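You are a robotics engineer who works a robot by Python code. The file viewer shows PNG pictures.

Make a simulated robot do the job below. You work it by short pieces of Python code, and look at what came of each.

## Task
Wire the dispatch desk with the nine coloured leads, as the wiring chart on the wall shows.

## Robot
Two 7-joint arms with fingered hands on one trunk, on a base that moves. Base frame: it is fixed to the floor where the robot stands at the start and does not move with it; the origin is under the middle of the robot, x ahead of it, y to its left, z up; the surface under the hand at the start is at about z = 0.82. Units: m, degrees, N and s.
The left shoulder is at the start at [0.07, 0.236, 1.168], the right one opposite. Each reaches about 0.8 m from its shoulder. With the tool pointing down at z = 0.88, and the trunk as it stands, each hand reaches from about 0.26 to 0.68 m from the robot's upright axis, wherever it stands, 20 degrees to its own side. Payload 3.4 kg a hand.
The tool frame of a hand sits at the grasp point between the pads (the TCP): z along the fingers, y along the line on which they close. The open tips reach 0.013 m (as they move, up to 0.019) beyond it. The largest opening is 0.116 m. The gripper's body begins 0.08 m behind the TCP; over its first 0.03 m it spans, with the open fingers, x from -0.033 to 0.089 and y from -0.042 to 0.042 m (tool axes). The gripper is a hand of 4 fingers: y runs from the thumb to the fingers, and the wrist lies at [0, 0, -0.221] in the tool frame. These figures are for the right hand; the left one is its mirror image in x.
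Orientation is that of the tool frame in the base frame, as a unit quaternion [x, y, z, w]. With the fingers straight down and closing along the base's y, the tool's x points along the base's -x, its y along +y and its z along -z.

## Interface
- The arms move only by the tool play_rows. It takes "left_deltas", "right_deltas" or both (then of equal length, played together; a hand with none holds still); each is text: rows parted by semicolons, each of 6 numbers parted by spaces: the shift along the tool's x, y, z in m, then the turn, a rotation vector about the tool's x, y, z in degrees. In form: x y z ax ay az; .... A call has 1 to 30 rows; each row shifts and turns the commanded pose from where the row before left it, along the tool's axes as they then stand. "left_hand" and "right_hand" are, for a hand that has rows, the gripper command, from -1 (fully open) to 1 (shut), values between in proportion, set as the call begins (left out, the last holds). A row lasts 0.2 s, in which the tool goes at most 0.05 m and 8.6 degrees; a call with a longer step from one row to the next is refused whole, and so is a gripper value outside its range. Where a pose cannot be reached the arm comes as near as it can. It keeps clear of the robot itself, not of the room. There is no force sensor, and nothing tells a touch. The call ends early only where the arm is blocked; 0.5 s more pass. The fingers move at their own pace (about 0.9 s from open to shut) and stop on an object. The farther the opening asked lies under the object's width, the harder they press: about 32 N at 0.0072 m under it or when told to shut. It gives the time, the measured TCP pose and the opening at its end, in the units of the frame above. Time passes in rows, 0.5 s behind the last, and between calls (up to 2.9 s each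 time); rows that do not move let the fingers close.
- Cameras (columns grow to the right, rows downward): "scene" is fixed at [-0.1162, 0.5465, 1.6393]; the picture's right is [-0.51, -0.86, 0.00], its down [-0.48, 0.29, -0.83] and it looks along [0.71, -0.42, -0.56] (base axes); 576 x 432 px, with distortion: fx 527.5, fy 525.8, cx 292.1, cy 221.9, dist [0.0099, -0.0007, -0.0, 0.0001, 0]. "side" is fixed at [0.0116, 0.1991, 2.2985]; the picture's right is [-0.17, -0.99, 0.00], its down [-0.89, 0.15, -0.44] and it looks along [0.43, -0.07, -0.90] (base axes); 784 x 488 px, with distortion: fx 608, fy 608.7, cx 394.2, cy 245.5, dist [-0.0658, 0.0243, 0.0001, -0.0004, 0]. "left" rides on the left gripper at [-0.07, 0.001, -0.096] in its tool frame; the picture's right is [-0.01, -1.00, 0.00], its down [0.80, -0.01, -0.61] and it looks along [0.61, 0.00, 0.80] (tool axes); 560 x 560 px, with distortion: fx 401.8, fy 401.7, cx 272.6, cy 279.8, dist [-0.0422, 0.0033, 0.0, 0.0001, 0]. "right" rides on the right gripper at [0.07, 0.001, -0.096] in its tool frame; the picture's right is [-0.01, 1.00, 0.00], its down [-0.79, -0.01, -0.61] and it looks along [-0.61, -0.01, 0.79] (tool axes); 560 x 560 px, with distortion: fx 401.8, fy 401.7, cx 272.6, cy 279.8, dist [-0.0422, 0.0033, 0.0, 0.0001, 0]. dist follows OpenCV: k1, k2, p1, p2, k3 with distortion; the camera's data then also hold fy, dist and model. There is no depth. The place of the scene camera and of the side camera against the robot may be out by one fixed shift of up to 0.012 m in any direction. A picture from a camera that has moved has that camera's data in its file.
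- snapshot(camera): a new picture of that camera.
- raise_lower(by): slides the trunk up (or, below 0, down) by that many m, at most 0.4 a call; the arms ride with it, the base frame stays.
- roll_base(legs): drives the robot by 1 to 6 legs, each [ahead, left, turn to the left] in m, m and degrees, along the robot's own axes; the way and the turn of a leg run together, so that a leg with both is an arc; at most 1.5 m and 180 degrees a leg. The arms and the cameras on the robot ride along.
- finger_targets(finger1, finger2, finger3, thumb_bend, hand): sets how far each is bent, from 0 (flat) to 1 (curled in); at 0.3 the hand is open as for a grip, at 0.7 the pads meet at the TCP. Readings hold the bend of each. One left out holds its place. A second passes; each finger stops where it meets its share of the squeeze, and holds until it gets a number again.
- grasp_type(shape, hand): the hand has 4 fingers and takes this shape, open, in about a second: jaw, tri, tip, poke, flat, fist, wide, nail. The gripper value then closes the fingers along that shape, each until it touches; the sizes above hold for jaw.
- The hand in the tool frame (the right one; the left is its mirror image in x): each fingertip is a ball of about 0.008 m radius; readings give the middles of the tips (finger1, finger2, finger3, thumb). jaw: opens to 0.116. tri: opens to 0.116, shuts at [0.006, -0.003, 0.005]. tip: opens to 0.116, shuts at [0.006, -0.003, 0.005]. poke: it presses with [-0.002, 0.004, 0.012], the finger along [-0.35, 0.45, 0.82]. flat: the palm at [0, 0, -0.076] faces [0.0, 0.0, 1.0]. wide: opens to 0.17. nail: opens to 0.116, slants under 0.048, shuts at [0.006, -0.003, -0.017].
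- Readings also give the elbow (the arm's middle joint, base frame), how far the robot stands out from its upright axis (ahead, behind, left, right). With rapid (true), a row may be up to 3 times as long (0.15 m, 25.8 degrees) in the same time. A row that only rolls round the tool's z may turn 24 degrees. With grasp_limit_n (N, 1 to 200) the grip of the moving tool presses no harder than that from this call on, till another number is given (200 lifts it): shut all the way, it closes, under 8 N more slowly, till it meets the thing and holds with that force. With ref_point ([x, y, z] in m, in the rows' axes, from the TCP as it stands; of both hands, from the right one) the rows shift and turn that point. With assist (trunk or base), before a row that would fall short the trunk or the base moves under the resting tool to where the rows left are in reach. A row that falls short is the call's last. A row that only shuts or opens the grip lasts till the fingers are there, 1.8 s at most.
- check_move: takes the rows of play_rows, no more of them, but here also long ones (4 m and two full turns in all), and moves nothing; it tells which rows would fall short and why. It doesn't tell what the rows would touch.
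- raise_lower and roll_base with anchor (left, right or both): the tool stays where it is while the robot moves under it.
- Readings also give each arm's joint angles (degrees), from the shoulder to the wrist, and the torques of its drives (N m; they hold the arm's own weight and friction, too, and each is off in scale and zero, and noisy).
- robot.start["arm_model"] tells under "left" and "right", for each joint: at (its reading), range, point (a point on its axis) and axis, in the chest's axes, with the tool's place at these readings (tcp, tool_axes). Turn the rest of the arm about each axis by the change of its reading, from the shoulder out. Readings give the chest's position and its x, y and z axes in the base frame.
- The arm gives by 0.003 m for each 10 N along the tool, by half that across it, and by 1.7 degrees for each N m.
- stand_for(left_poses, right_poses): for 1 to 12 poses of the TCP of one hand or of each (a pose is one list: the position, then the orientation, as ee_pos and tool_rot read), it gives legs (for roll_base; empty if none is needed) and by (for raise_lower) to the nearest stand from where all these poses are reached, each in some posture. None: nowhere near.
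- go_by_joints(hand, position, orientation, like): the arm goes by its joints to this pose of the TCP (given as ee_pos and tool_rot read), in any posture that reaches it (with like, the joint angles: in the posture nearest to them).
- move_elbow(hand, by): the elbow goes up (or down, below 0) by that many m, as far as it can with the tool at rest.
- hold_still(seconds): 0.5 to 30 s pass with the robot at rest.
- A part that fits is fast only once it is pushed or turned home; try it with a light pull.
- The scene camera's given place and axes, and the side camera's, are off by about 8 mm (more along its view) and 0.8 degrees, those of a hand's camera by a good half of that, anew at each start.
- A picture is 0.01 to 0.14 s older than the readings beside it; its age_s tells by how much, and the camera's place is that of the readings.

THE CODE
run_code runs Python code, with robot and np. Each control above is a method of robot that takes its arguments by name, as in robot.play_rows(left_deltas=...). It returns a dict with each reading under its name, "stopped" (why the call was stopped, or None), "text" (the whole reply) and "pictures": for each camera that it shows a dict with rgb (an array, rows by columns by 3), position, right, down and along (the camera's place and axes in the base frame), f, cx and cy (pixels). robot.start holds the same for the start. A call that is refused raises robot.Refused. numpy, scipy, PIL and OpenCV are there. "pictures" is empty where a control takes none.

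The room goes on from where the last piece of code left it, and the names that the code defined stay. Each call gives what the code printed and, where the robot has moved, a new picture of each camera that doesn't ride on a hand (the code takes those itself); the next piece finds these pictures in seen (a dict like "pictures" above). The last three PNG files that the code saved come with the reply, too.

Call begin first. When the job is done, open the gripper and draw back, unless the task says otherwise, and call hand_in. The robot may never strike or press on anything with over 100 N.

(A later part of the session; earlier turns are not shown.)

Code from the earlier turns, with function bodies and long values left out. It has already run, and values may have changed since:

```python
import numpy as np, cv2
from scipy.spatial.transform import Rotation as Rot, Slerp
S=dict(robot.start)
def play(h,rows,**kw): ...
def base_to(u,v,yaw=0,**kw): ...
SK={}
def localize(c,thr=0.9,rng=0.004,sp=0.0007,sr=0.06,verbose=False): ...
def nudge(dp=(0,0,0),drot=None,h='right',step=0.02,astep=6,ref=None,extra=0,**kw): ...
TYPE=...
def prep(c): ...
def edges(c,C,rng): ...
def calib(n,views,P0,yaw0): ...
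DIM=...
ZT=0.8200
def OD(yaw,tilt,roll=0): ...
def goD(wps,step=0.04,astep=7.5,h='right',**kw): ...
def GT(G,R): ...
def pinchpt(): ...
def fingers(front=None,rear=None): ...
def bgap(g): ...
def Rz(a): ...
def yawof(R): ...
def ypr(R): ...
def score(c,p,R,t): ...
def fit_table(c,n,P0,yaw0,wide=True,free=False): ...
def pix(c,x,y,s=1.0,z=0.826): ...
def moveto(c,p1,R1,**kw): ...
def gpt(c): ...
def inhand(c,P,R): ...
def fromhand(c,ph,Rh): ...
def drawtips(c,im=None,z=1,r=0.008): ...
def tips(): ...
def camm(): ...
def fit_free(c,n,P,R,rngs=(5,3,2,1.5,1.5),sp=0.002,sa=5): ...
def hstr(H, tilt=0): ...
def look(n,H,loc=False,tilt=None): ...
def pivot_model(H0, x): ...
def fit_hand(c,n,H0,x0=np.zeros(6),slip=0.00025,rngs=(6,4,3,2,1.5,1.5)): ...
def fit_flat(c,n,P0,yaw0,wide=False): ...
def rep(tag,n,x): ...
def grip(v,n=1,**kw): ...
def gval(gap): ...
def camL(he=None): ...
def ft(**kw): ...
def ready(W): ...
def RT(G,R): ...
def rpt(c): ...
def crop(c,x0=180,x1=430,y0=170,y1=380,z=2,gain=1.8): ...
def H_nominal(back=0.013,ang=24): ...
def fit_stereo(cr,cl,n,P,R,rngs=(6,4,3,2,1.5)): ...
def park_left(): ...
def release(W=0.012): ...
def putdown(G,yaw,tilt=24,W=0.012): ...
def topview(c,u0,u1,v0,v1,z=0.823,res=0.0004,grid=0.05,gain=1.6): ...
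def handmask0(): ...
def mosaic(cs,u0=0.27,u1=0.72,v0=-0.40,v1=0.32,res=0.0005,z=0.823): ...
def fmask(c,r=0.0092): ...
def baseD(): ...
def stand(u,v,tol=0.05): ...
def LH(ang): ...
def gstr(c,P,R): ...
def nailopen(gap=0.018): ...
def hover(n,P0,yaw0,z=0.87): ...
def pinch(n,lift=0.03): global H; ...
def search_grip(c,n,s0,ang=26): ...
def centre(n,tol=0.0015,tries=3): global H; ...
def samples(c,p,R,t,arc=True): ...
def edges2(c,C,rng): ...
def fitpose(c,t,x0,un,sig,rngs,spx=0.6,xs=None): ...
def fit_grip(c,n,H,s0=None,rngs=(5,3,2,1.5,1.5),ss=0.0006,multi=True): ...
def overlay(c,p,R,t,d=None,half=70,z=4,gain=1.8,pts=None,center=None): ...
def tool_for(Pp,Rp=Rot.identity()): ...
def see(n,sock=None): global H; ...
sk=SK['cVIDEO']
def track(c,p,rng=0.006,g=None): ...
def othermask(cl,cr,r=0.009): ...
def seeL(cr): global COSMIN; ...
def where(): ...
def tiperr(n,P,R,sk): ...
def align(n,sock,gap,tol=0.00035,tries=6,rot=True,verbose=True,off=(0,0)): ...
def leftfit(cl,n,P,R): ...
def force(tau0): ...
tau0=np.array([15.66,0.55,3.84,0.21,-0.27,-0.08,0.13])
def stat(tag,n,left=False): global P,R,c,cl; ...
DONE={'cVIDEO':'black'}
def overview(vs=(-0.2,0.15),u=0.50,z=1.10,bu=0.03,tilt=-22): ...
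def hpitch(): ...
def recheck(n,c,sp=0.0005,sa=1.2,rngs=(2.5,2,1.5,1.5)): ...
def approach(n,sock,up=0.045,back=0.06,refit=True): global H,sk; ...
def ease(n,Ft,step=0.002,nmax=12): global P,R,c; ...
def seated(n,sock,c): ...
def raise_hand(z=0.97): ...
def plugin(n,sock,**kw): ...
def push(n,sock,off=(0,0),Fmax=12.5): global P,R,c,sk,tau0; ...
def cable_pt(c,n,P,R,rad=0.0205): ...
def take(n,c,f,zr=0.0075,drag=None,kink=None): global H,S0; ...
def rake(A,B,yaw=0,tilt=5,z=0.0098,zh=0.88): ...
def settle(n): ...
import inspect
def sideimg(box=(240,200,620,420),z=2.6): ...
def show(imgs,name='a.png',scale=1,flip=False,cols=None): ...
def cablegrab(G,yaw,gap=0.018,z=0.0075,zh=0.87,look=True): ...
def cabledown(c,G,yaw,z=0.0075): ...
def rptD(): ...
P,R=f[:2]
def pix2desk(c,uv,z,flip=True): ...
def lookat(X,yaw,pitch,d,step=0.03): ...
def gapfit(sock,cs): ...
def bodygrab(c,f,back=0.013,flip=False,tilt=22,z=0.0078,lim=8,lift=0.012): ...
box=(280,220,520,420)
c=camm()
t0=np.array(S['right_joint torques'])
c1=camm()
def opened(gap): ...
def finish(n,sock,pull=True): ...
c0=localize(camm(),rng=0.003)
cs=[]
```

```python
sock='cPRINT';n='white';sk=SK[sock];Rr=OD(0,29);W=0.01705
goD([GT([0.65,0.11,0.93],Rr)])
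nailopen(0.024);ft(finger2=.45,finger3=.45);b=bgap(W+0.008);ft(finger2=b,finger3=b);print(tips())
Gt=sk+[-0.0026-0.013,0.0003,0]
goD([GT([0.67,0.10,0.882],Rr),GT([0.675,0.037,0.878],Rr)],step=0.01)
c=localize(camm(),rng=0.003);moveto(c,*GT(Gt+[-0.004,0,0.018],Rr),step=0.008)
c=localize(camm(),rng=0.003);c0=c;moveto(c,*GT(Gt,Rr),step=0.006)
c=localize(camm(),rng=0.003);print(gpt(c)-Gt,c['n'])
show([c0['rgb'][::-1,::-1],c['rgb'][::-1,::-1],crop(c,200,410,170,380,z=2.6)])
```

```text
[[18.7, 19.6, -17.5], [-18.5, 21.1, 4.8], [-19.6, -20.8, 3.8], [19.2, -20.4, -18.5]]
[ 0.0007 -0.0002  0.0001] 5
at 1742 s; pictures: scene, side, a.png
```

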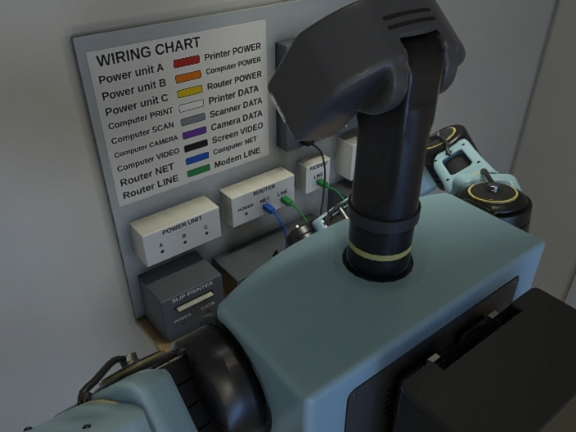

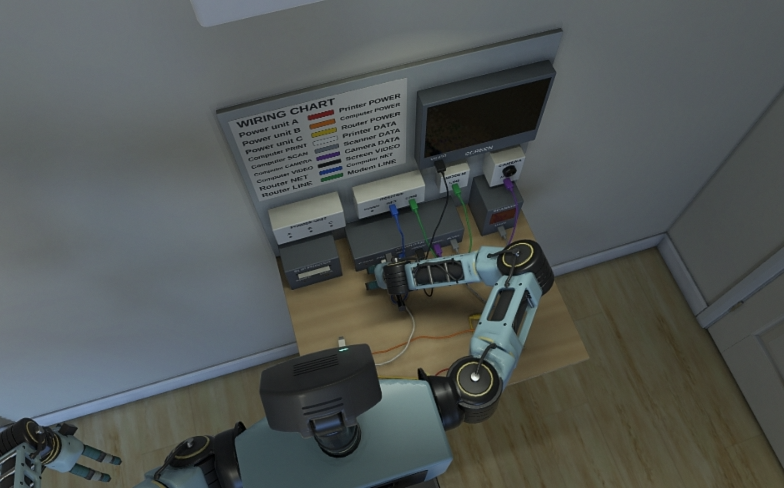

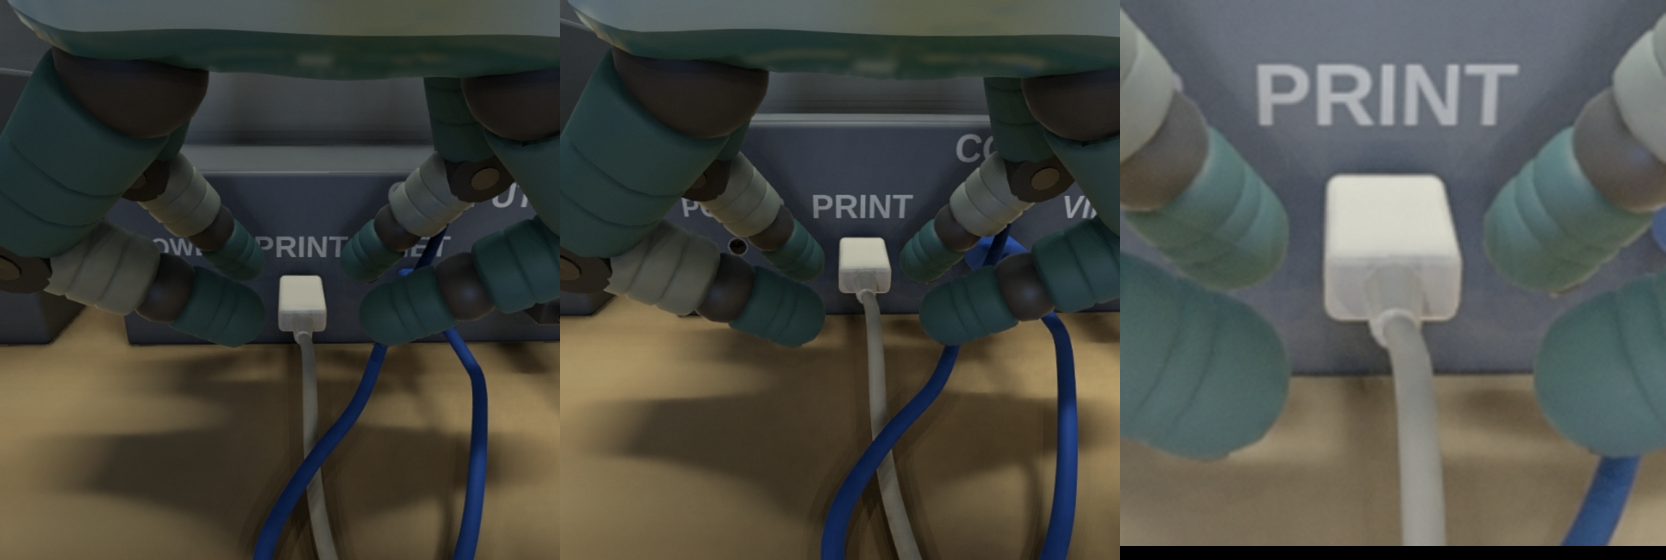

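```python
def repush(sock,n,out0,Fmax=11):
    global tau0
    sk=SK[sock];ft(finger2=0.72,finger3=0.72);print(tips())
    taus=[]
    for k in range(3): play('right',[[0]*6]);taus.append(S['right_joint torques'])
    tau0=np.mean(taus,0);c=localize(camm(),rng=0.003);g0=gpt(c);log=[]
    for k in range(12):
        nudge((0.0014,0,0.0001));c=localize(camm(),rng=0.003);d=(gpt(c)-g0)*1000;F=force(tau0);log.append('%.1f(%.1f,%.1f)F%.0f'%(*d,F[0]))
        if F[0]>Fmax-1.5 and d[0]>out0*1000+0.3 or F[0]>Fmax+1 or d[0]>out0*1000+3: break
    print(' '.join(log));log=[];dm=d[0]
    for k in range(9):
        nudge((-0.002,0,0));c=localize(camm(),rng=0.003);d=(gpt(c)-g0)*1000;F=force(tau0);log.append('%.1f/F%.0f'%(d[0],F[0]))
        if F[0]<-1.8 or dm-d[0]>3.2: break
    for k in range(5):
        nudge((0.002,0,0));c=localize(camm(),rng=0.003);d=(gpt(c)-g0)*1000;F=force(tau0);log.append('%.1f/F%.0f'%(d[0],F[0]))
        if F[0]>1.3: break
    print(' '.join(log));return c
c=repush('cPRINT','white',0.0026)
opened(0.026);nudge((-0.012,0,0.035),step=0.012);c0=localize(camm(),rng=0.003);seated('white','cPRINT',c0)
nudge((-0.03,0.07,0.03),step=0.015)
cs=[]
for yw,d in ((-50,0.22),(-30,0.21)):
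    goD([lookat(SK['cPRINT'],yw,22,d)],step=0.025);cs.append(localize(camm(),rng=0.003))
gapfit('cPRINT',cs)
show([overlay(c0,SK['cPRINT'],Rot.identity(),'usb',half=55,z=4)]+[overlay(c,SK['cPRINT'],Rot.identity(),'usb',half=40,z=7) for c in cs])
```

```text
[[18.7, 19.6, -17.5], [-18.2, 13.9, 6.4], [-18.7, -14.4, 5.5], [19.2, -20.4, -18.5]]
0.2(0.0,-0.1)F2 0.5(-0.1,-0.0)F2 0.9(-0.1,-0.0)F2 4.5(-0.2,-0.3)F2 4.8(-0.2,-0.1)F3 5.2(-0.2,0.1)F4 7.1(-0.3,-0.0)F5
6.8/F3 6.3/F-1 5.8/F-3 5.8/F-3 6.4/F0 7.0/F4
rear not open [[19.4, 2.6, -17.9], [-18.6, 18.9, -19.2], [-18.9, -19.9, -18.6], [19.3, -6.7, -12.5]]
cPRINT white out by mm -0.37 inl 0.95 131 labels 6
cPRINT out mm 0.3 dv,dz [0.21 0.44] pitch,yaw [-0.9  0.3] inl 0.79
at 1759 s; pictures: scene, side, a.png
```

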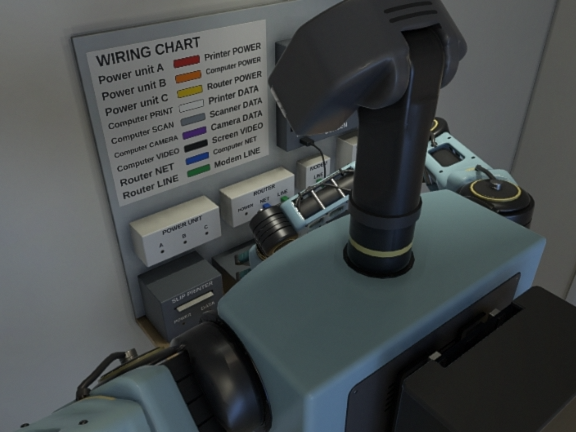

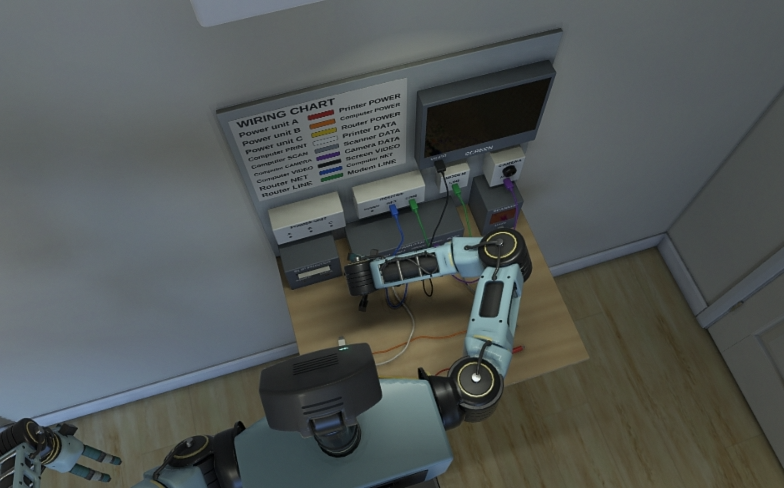

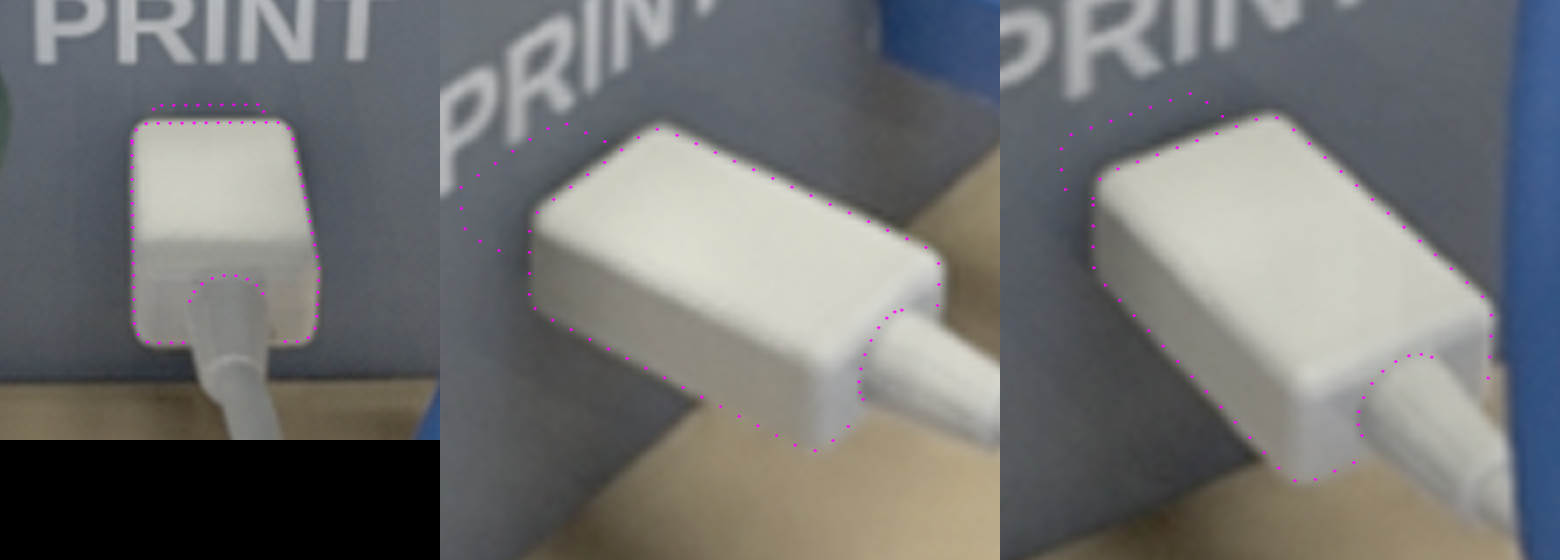

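```python
goD([RT([0.58,0.16,0.98],OD(0,20))])
base_to(0.05,0.36)
c,f=hover('white',[0.552,0.203],15)
G,a=cable_pt(c,'white',f[0],f[1]);print(G,a)
show([overlay(c,f[0],f[1],'usb',half=70,z=3),c['rgb'][::-1,::-1],sideimg(box,2.7)])
```

```text
hover [0.5549 0.2096 0.8248] 22.9 inl 0.67 q [80.5, 48.5, -113.7, 110.7, 49.9, -52.0, -26.0]
[0.5037 0.2075 0.8248] -61.0
at 1765 s; pictures: scene, side, a.png
```

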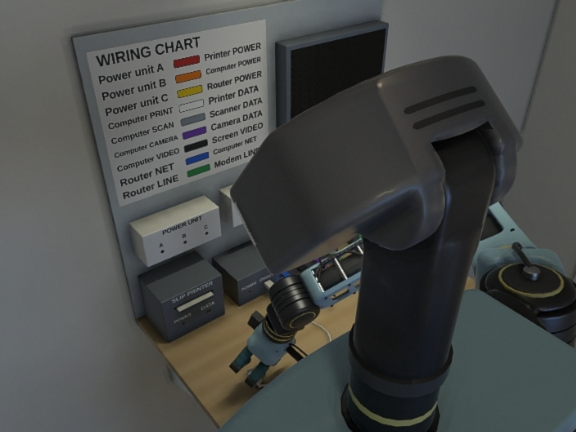

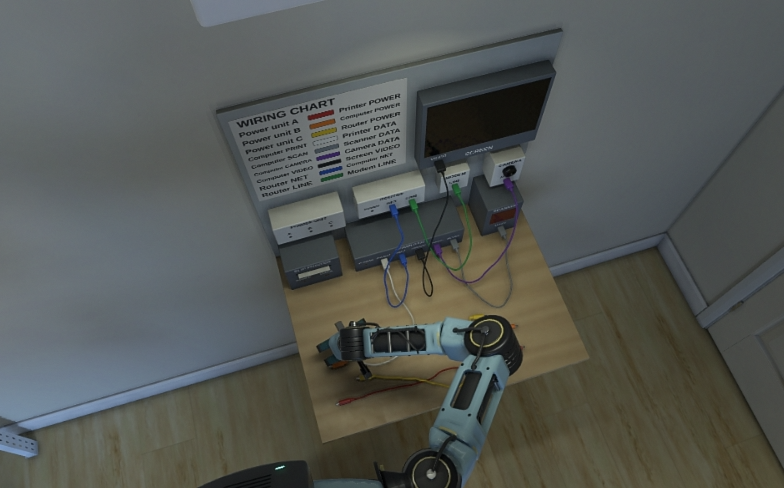

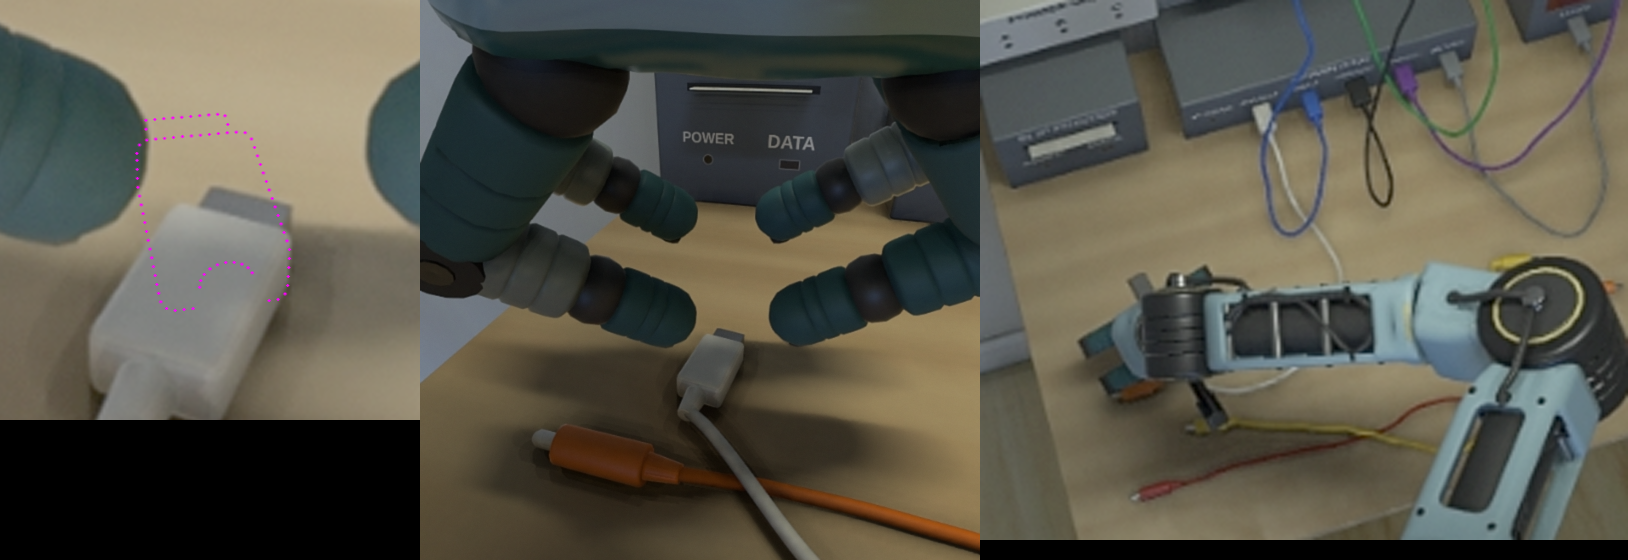

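```python
T=pix2desk(c,(306,340),0.829);E=pix2desk(c,(268,410),0.826);y=np.degrees(np.arctan2(*(T-E)[::-1]));print(T,E,y)
f=fit_flat(c,'white',T,y,wide=True);print(f[0],yawof(f[1]),f[2]['inl'])
assert f[2]['inl']>0.8
im0=overlay(c,f[0],f[1],'usb',half=70,z=3)
nailopen(0.028);c=camm()
c0,c1=bodygrab(c,f,back=0.015,z=0.0085,lift=0.012)
goD([RT([0.588,0.222,0.84],OD(22,22)),RT([0.59,0.223,ZT+0.009],OD(22,22))],step=0.008,astep=4)
c2=camm();opened(0.028);nudge((0,0,0.03))
c,f=hover('white',[0.604,0.228],22)
G,a=cable_pt(c,'white',f[0],f[1]);print(G,a)
show([im0,c2['rgb'][::-1,::-1],overlay(c,f[0],f[1],'usb',half=70,z=3),c['rgb'][::-1,::-1]])
```

```text
[0.5364 0.1989] [0.5014 0.2042] -8.585965147469144
[0.5379 0.2    0.8248] -7.924583597956093 0.930379746835443
[[19.4, 15.2, -18.3], [-18.1, 7.1, -18.5], [-19.0, -7.3, -18.2], [18.4, -14.8, -17.5]]
hover [0.6053 0.2282 0.8248] 20.9 inl 1.0 q [80.2, 40.5, -111.3, 96.6, 60.4, -47.4, -42.1]
[0.5555 0.2    0.8248] 24.5
at 1779 s; pictures: scene, side, a.png
```

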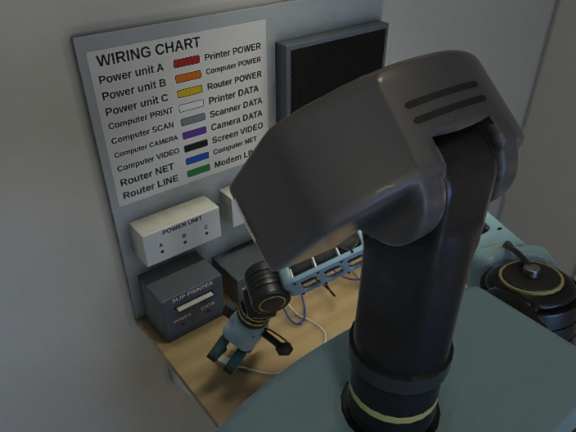

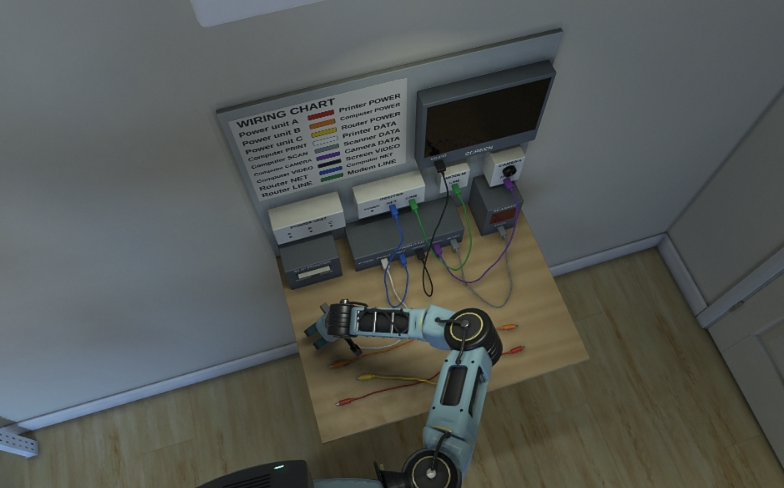

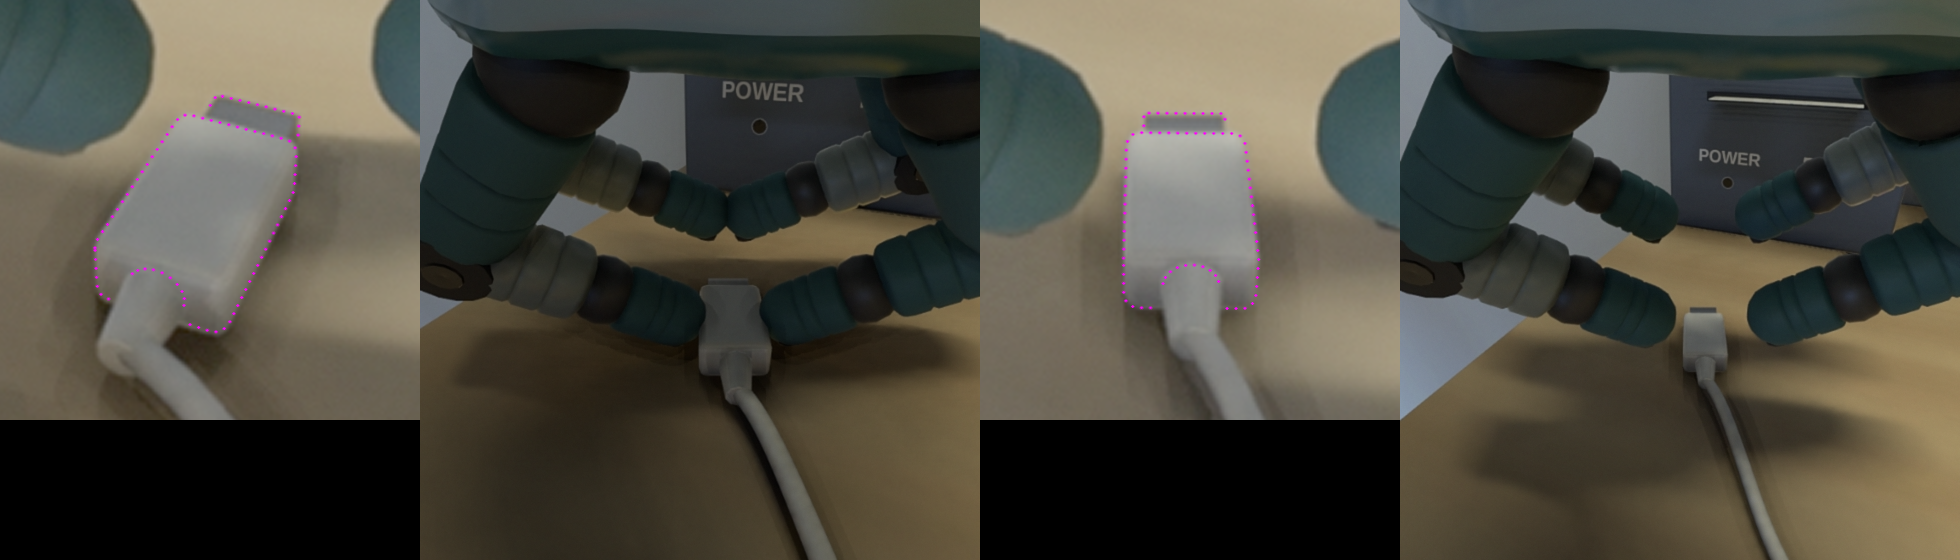

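```python
ims=take('white',c,f,drag=0.02);ims+=settle('white');ims+=pinch('white');show(ims[1:],cols=4)
```

```text
kink 24.5 xr [0.0582 0.0576] zr 0.8309
centre q [12.8  0.3 -1.2] ypr(27) [-3.5  1.7  1.2] lat 0.3 0.98 93 z 0.8301
[[-18.4, 17.2, 4.2], [-19.1, -17.1, 4.1]]
centre q [12.6  0.3 -1.1] ypr(27) [-3.2  2.2  1. ] lat 0.4 0.99 66 z 0.8301
held q [12.4  0.3 -2.4] ypr(27) [0.4 1.6 0.5] 0.92 47 [[19.0, 7.9, -16.8], [-18.5, 14.7, 6.1], [-18.4, -14.9, 6.7], [19.4, -3.8, -16.8]]
at 1791 s; pictures: scene, side, a.png
```

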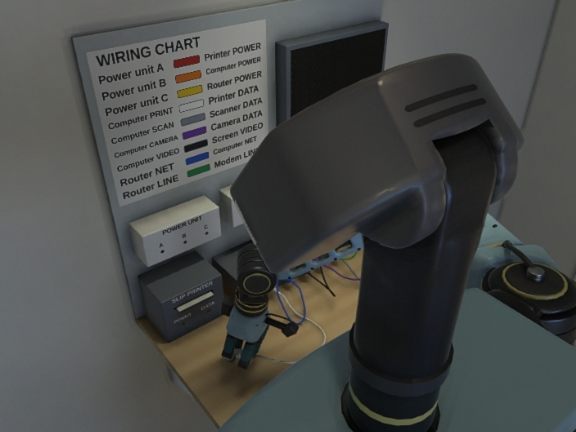

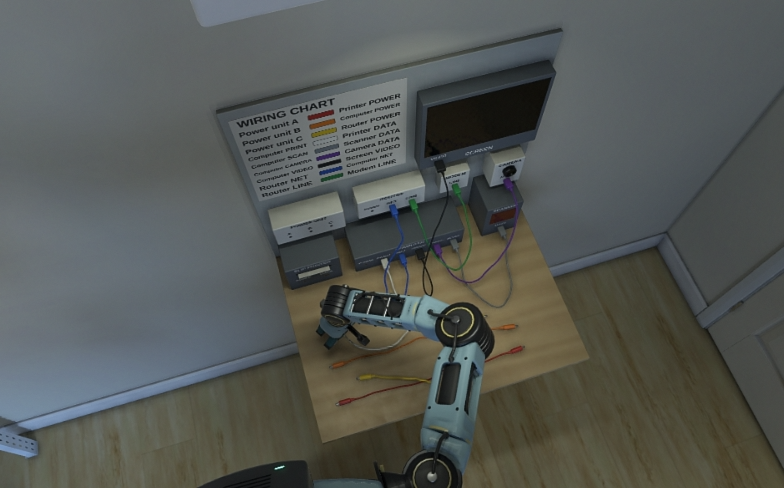

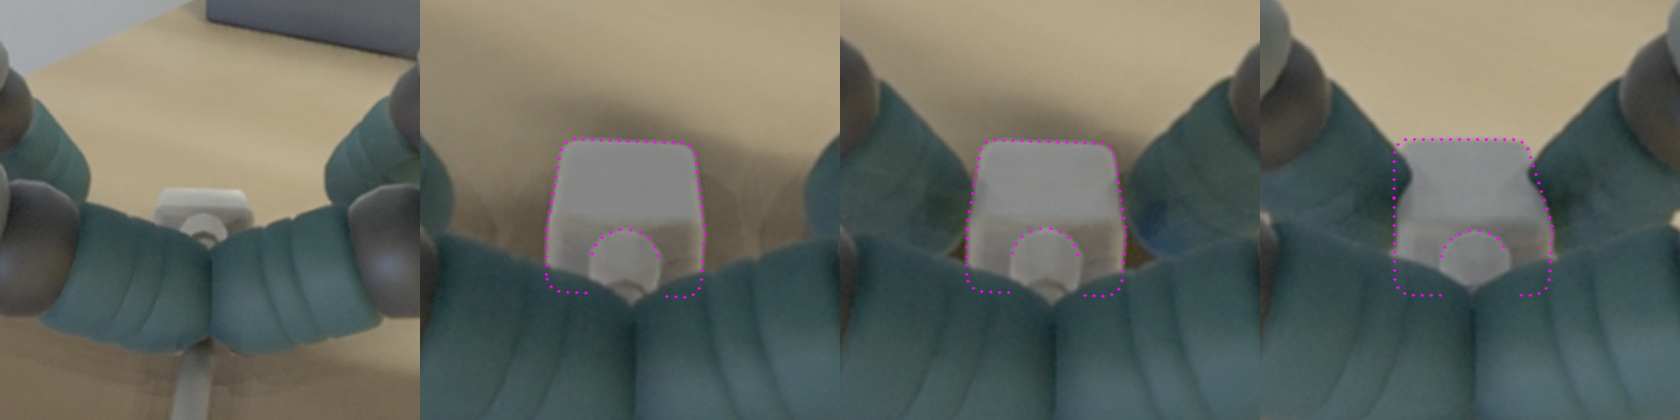

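```python
base_to(0.13,0.37,anchor='right')
goD([GT([0.615,0.195,0.875],OD(5,26))],step=0.012,astep=5)
base_to(0.18,0.37,anchor='right')
a,c,g=approach('white','pDATA',up=0.012,back=0.055);show(a+[sideimg((250,200,450,380),2.5)])
```

```text
high q [12.4  0.3 -2.4] ypr(27) [0.4 1.6 0.5] -> q [12.4  0.2 -2.6] ypr(27) [1.2 1.3 1.1] 0.94 47 18 q [76.3, 51.4, -114.8, 121.6, 30.3, -63.6, 1.8]
align 2 n 5 gap 20.9 tip err [-0.34  0.49] ang [ 0.3 -0.1 -0.1]
near dtip [-0.01 -0.09 -0.17] q [12.4 -0.  -2.8] ypr(27) [1.6 1.2 0.8] 0.98 48 17
at 1804 s; pictures: scene, side, a.png
```

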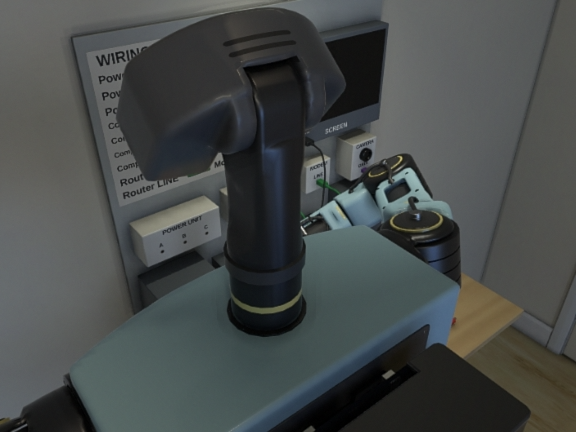

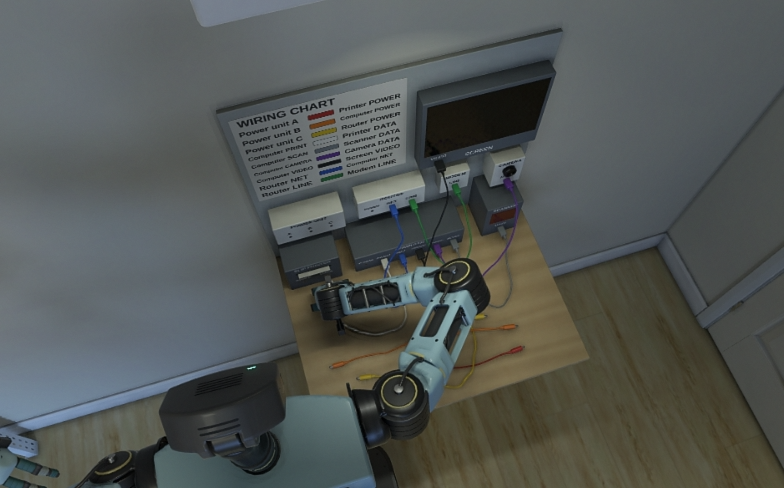

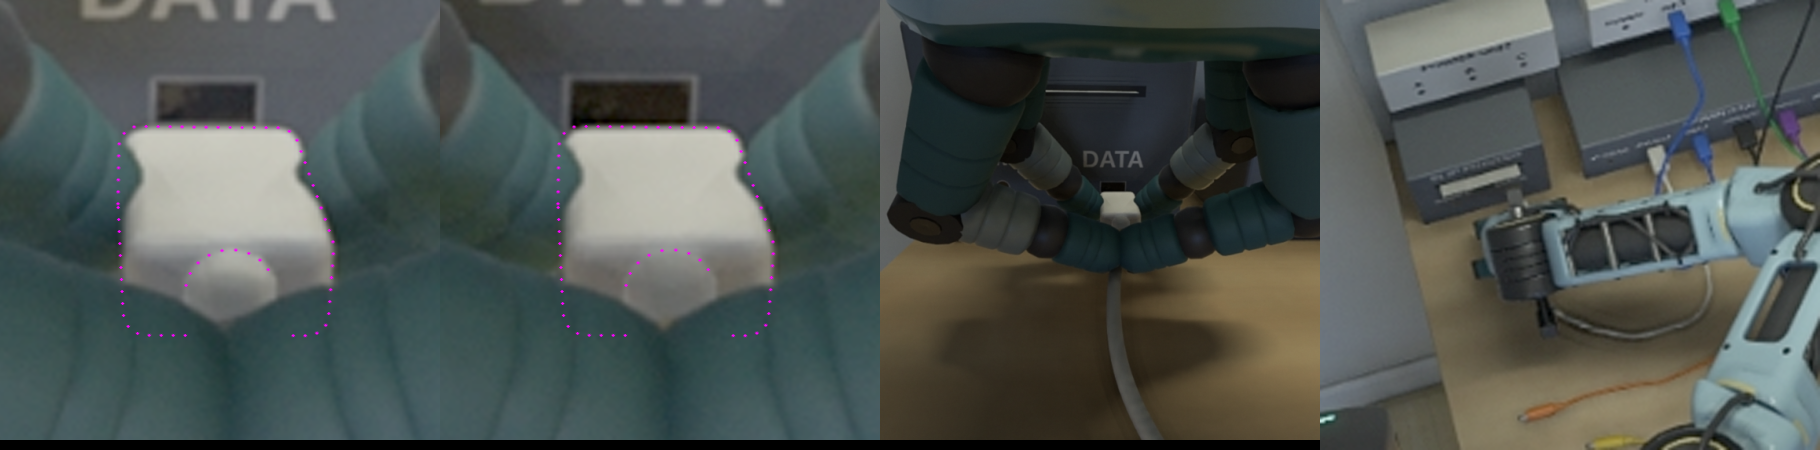

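```python
c,g=see('white');print(gstr(c,*g[:2]))
ims=plugin('white','pDATA');print(DONE);show(ims+[sideimg((250,200,450,380),2.5)])
```

```text
q [12.4  0.  -2.8] ypr(27) [1.7 1.2 0.4]
align 3 n 5 gap 15.1 tip err [0.2  0.17] ang [-0.1  0.3 -0.1]
10.8(0.2,-0.1)F1 10.1(-0.1,0.6)F2 9.7(-0.2,0.8)F3 8.1(-0.1,-0.3)F4 7.5(0.4,-0.3)F5 6.7(0.5,-0.2)F8 6.1(0.5,-0.1)F9 5.0(0.2,0.2)F9 4.5(0.1,0.7)F9 0.2(-0.0,-0.0)F6 SNAP -0.0(0.1,0.4)F8 OK
0.1/F8 1.0/F3 1.3/F1 1.5/F-2
pull gave mm 1.6
1.5/F1 -0.3/F2
pDATA white out by mm -1.07 inl 0.86 104 labels 7
{'cVIDEO': 'black', 'cNET': 'blue', 'scanner': 'grey', 'cSCAN': 'grey', 'cCAMERA': 'purple', 'camera': 'purple', 'rNET': 'blue', 'rLINE': 'green', 'modem': 'green', 'video': 'black', 'cPRINT': 'white', 'pDATA': 'white'}
at 1818 s; pictures: scene, side, a.png
```

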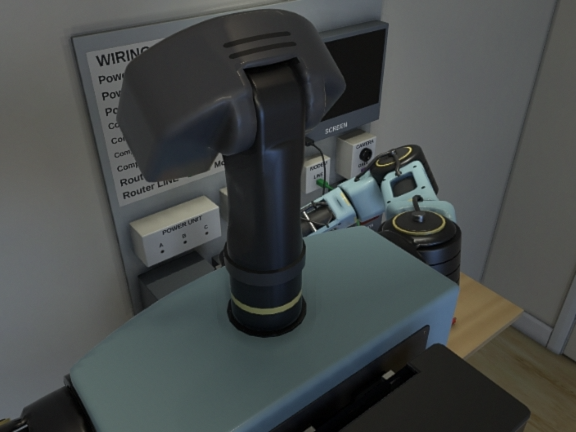

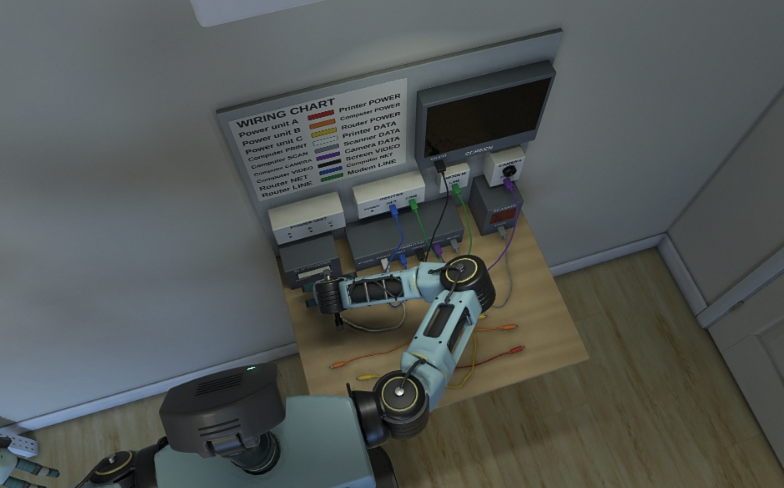

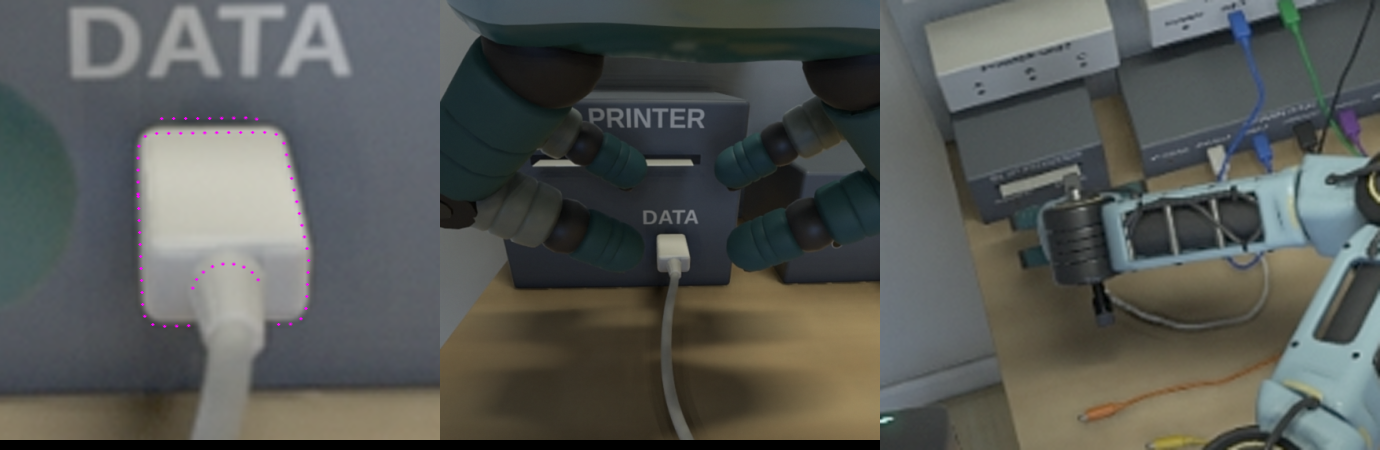

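```python
nudge((-0.05,0,0.02));goD([RT([0.54,0.17,1.05],OD(0,15))])
OV=overview(vs=(0.13,-0.12),u=0.48,z=1.09,bu=0.02)
show([mosaic(OV,0.28,0.72,-0.32,0.32,res=0.00037)])
```

```text
at 1829 s; pictures: scene, side, a.png
```

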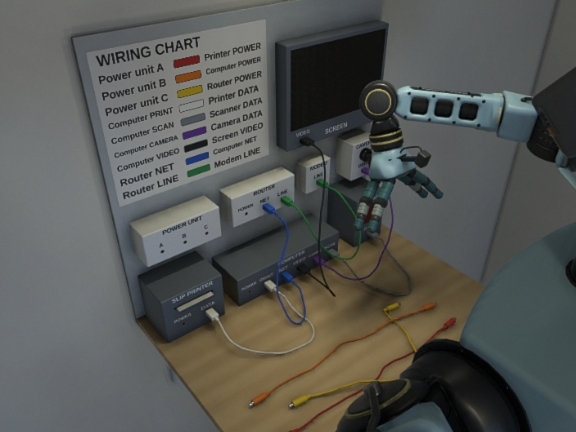

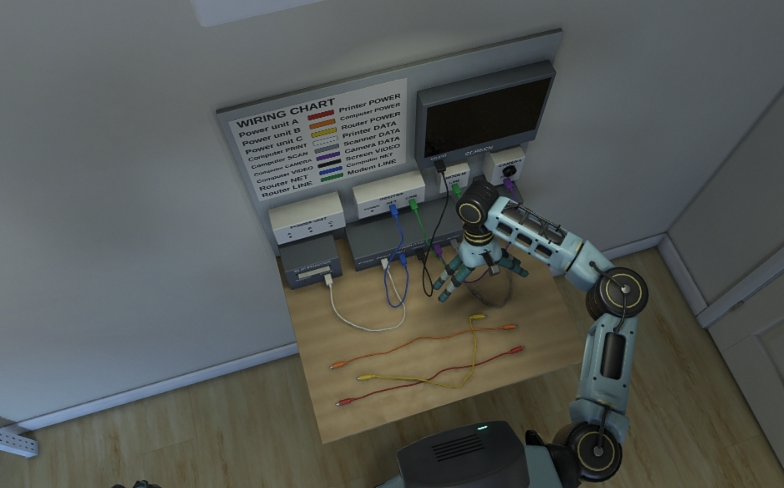

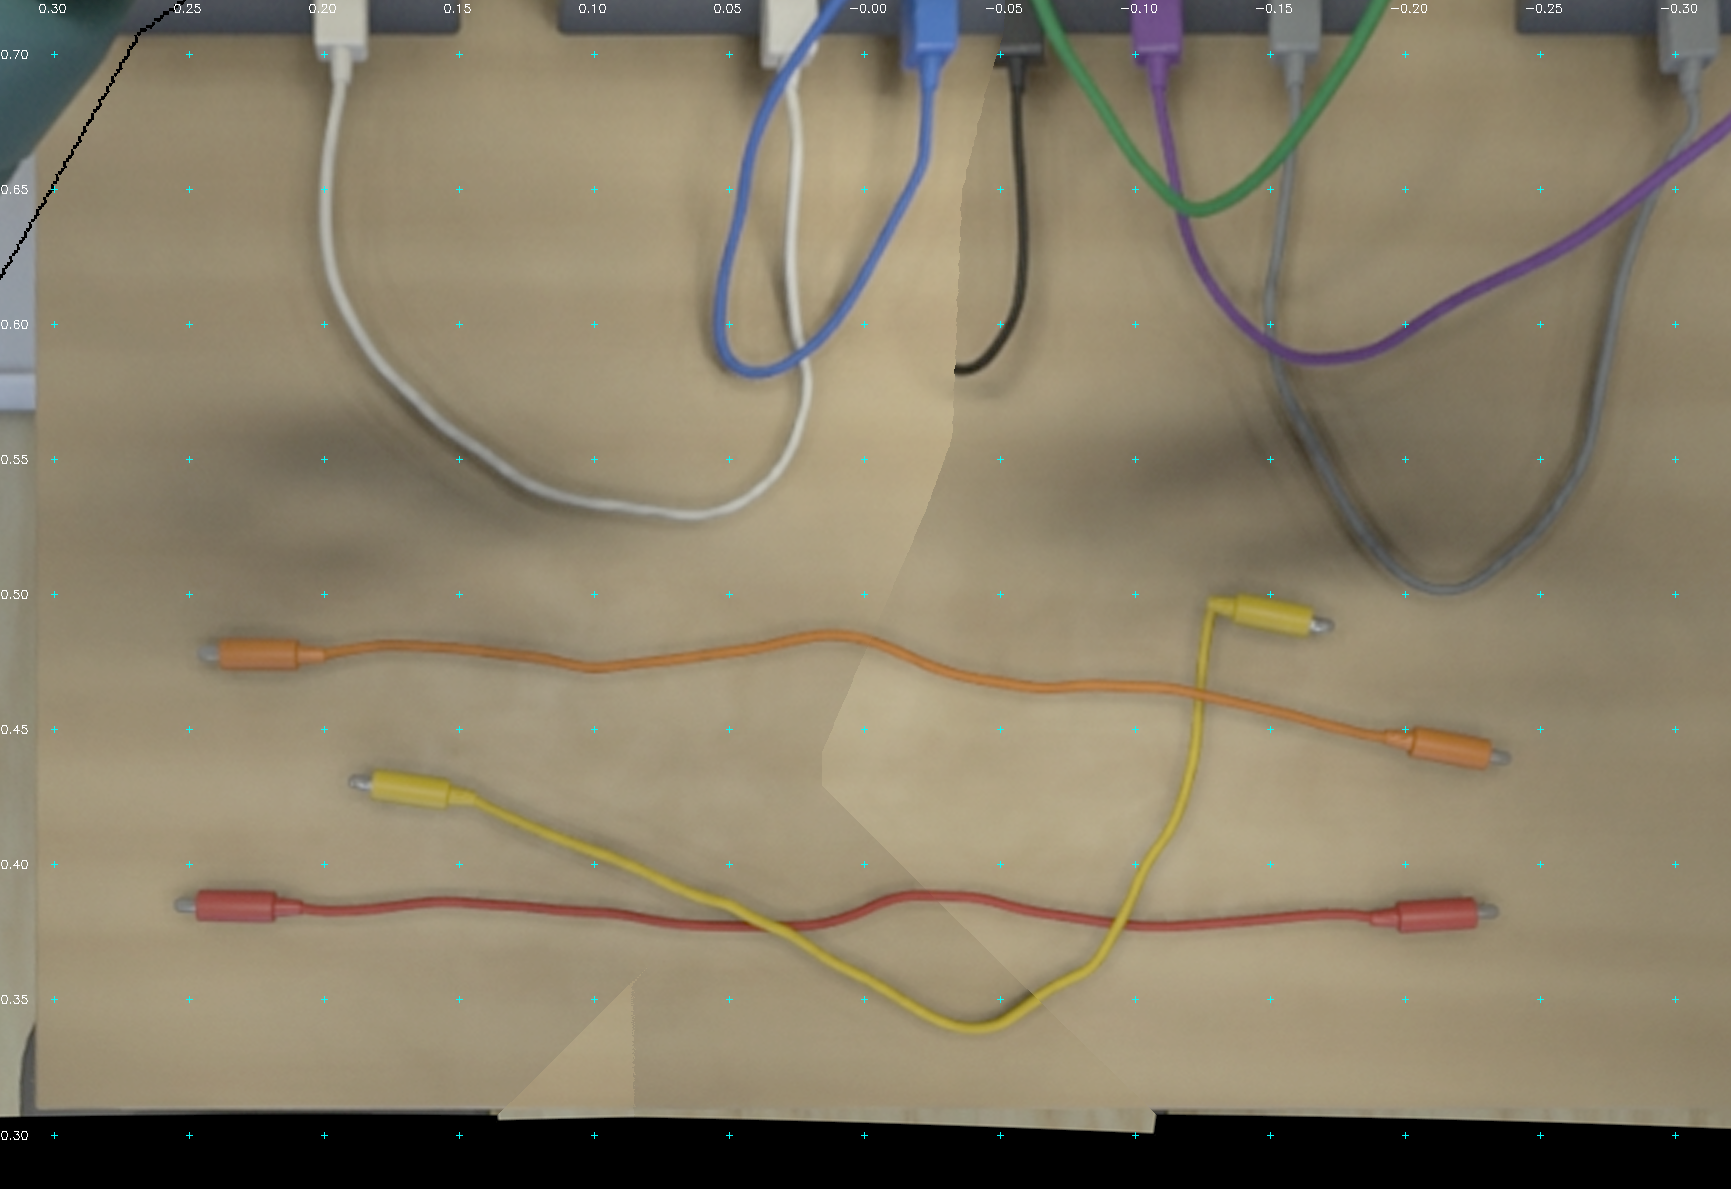

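```python
base_to(0.05,0.36)
goD([RT([0.48,0.18,1.0],OD(50,15))])
c,f=hover('orange',[0.478,0.238],89)
G,a=cable_pt(c,'orange',f[0],f[1]);print(G,a)
show([overlay(c,f[0],f[1],'bar',half=70,z=3),c['rgb'][::-1,::-1]])
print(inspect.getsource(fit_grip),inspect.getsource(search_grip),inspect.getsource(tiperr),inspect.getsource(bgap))
```

```text
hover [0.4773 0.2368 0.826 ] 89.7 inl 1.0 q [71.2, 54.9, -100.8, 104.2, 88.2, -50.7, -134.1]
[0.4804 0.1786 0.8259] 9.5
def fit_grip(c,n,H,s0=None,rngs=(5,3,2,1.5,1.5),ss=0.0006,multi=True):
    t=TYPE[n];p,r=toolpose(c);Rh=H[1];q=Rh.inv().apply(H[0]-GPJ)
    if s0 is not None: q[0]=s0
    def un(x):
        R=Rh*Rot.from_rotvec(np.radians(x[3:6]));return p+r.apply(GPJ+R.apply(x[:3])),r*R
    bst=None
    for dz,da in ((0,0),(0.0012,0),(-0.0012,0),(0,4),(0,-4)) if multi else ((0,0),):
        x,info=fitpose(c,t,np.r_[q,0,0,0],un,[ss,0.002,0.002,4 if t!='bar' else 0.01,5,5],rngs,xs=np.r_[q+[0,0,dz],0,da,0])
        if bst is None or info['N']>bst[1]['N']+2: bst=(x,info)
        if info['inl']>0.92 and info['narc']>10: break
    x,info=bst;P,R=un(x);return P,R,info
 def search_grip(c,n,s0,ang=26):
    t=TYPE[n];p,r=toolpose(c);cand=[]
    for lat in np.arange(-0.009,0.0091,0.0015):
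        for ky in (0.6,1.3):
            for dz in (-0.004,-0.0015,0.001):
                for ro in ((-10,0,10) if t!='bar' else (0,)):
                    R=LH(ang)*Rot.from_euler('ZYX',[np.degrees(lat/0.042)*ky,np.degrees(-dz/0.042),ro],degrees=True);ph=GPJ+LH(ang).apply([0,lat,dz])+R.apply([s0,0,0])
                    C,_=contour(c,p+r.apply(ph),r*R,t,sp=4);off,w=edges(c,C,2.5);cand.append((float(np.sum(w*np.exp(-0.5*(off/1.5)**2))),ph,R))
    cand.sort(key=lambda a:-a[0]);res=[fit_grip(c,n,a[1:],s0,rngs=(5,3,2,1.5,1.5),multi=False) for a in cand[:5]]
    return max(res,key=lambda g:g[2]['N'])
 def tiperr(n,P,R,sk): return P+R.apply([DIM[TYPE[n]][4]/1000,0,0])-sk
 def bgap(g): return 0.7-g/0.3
at 1840 s; pictures: scene, side, a.png
```

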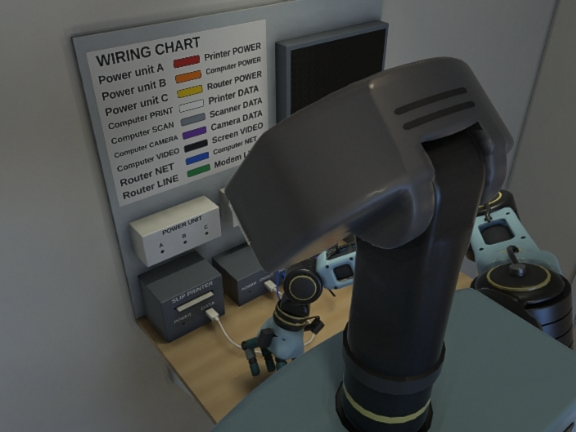

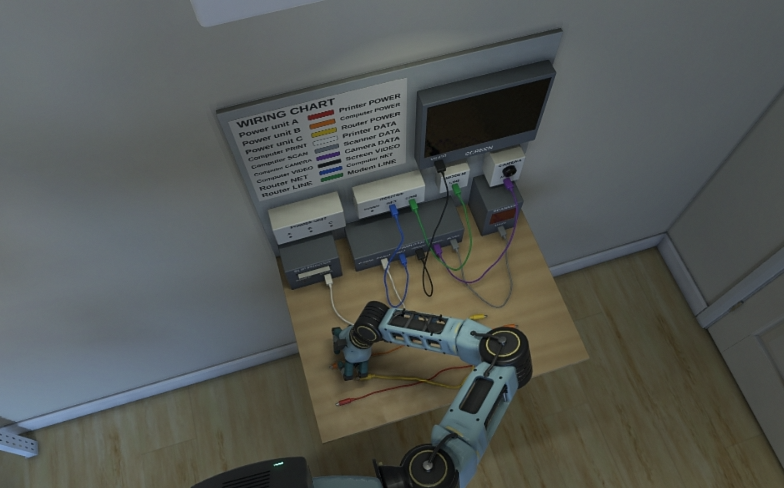

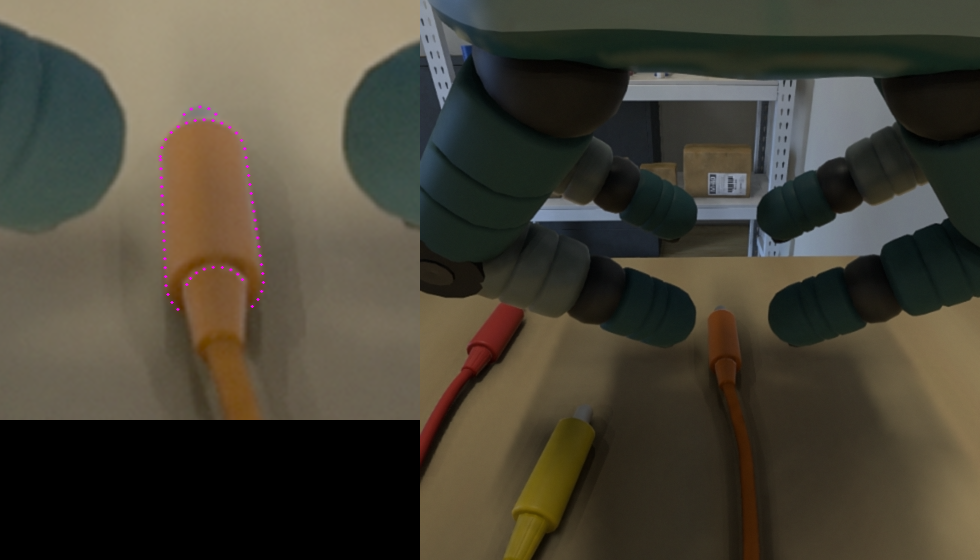

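```python
ims=take('orange',c,f);ims+=settle('orange');print(tips());show(ims[1:],cols=4)
```

```text
kink 9.5 xr [0.0585 0.0597] zr 0.83
centre q [13.8  2.5  0.8] ypr(27) [-4.8 -4.   0.4] lat 2.5 0.82 69 z 0.8306
[[-19.2, 16.6, 3.8], [-19.3, -14.7, 5.4]]
centre q [13.7  2.8  1. ] ypr(27) [-5.  -4.8  0.4] lat 2.7 0.97 71 z 0.8305
[[18.8, 5.0, -19.0], [-19.2, 16.6, 3.8], [-19.3, -14.7, 5.4], [19.5, -4.8, -18.8]]
at 1851 s; pictures: scene, side, a.png
```

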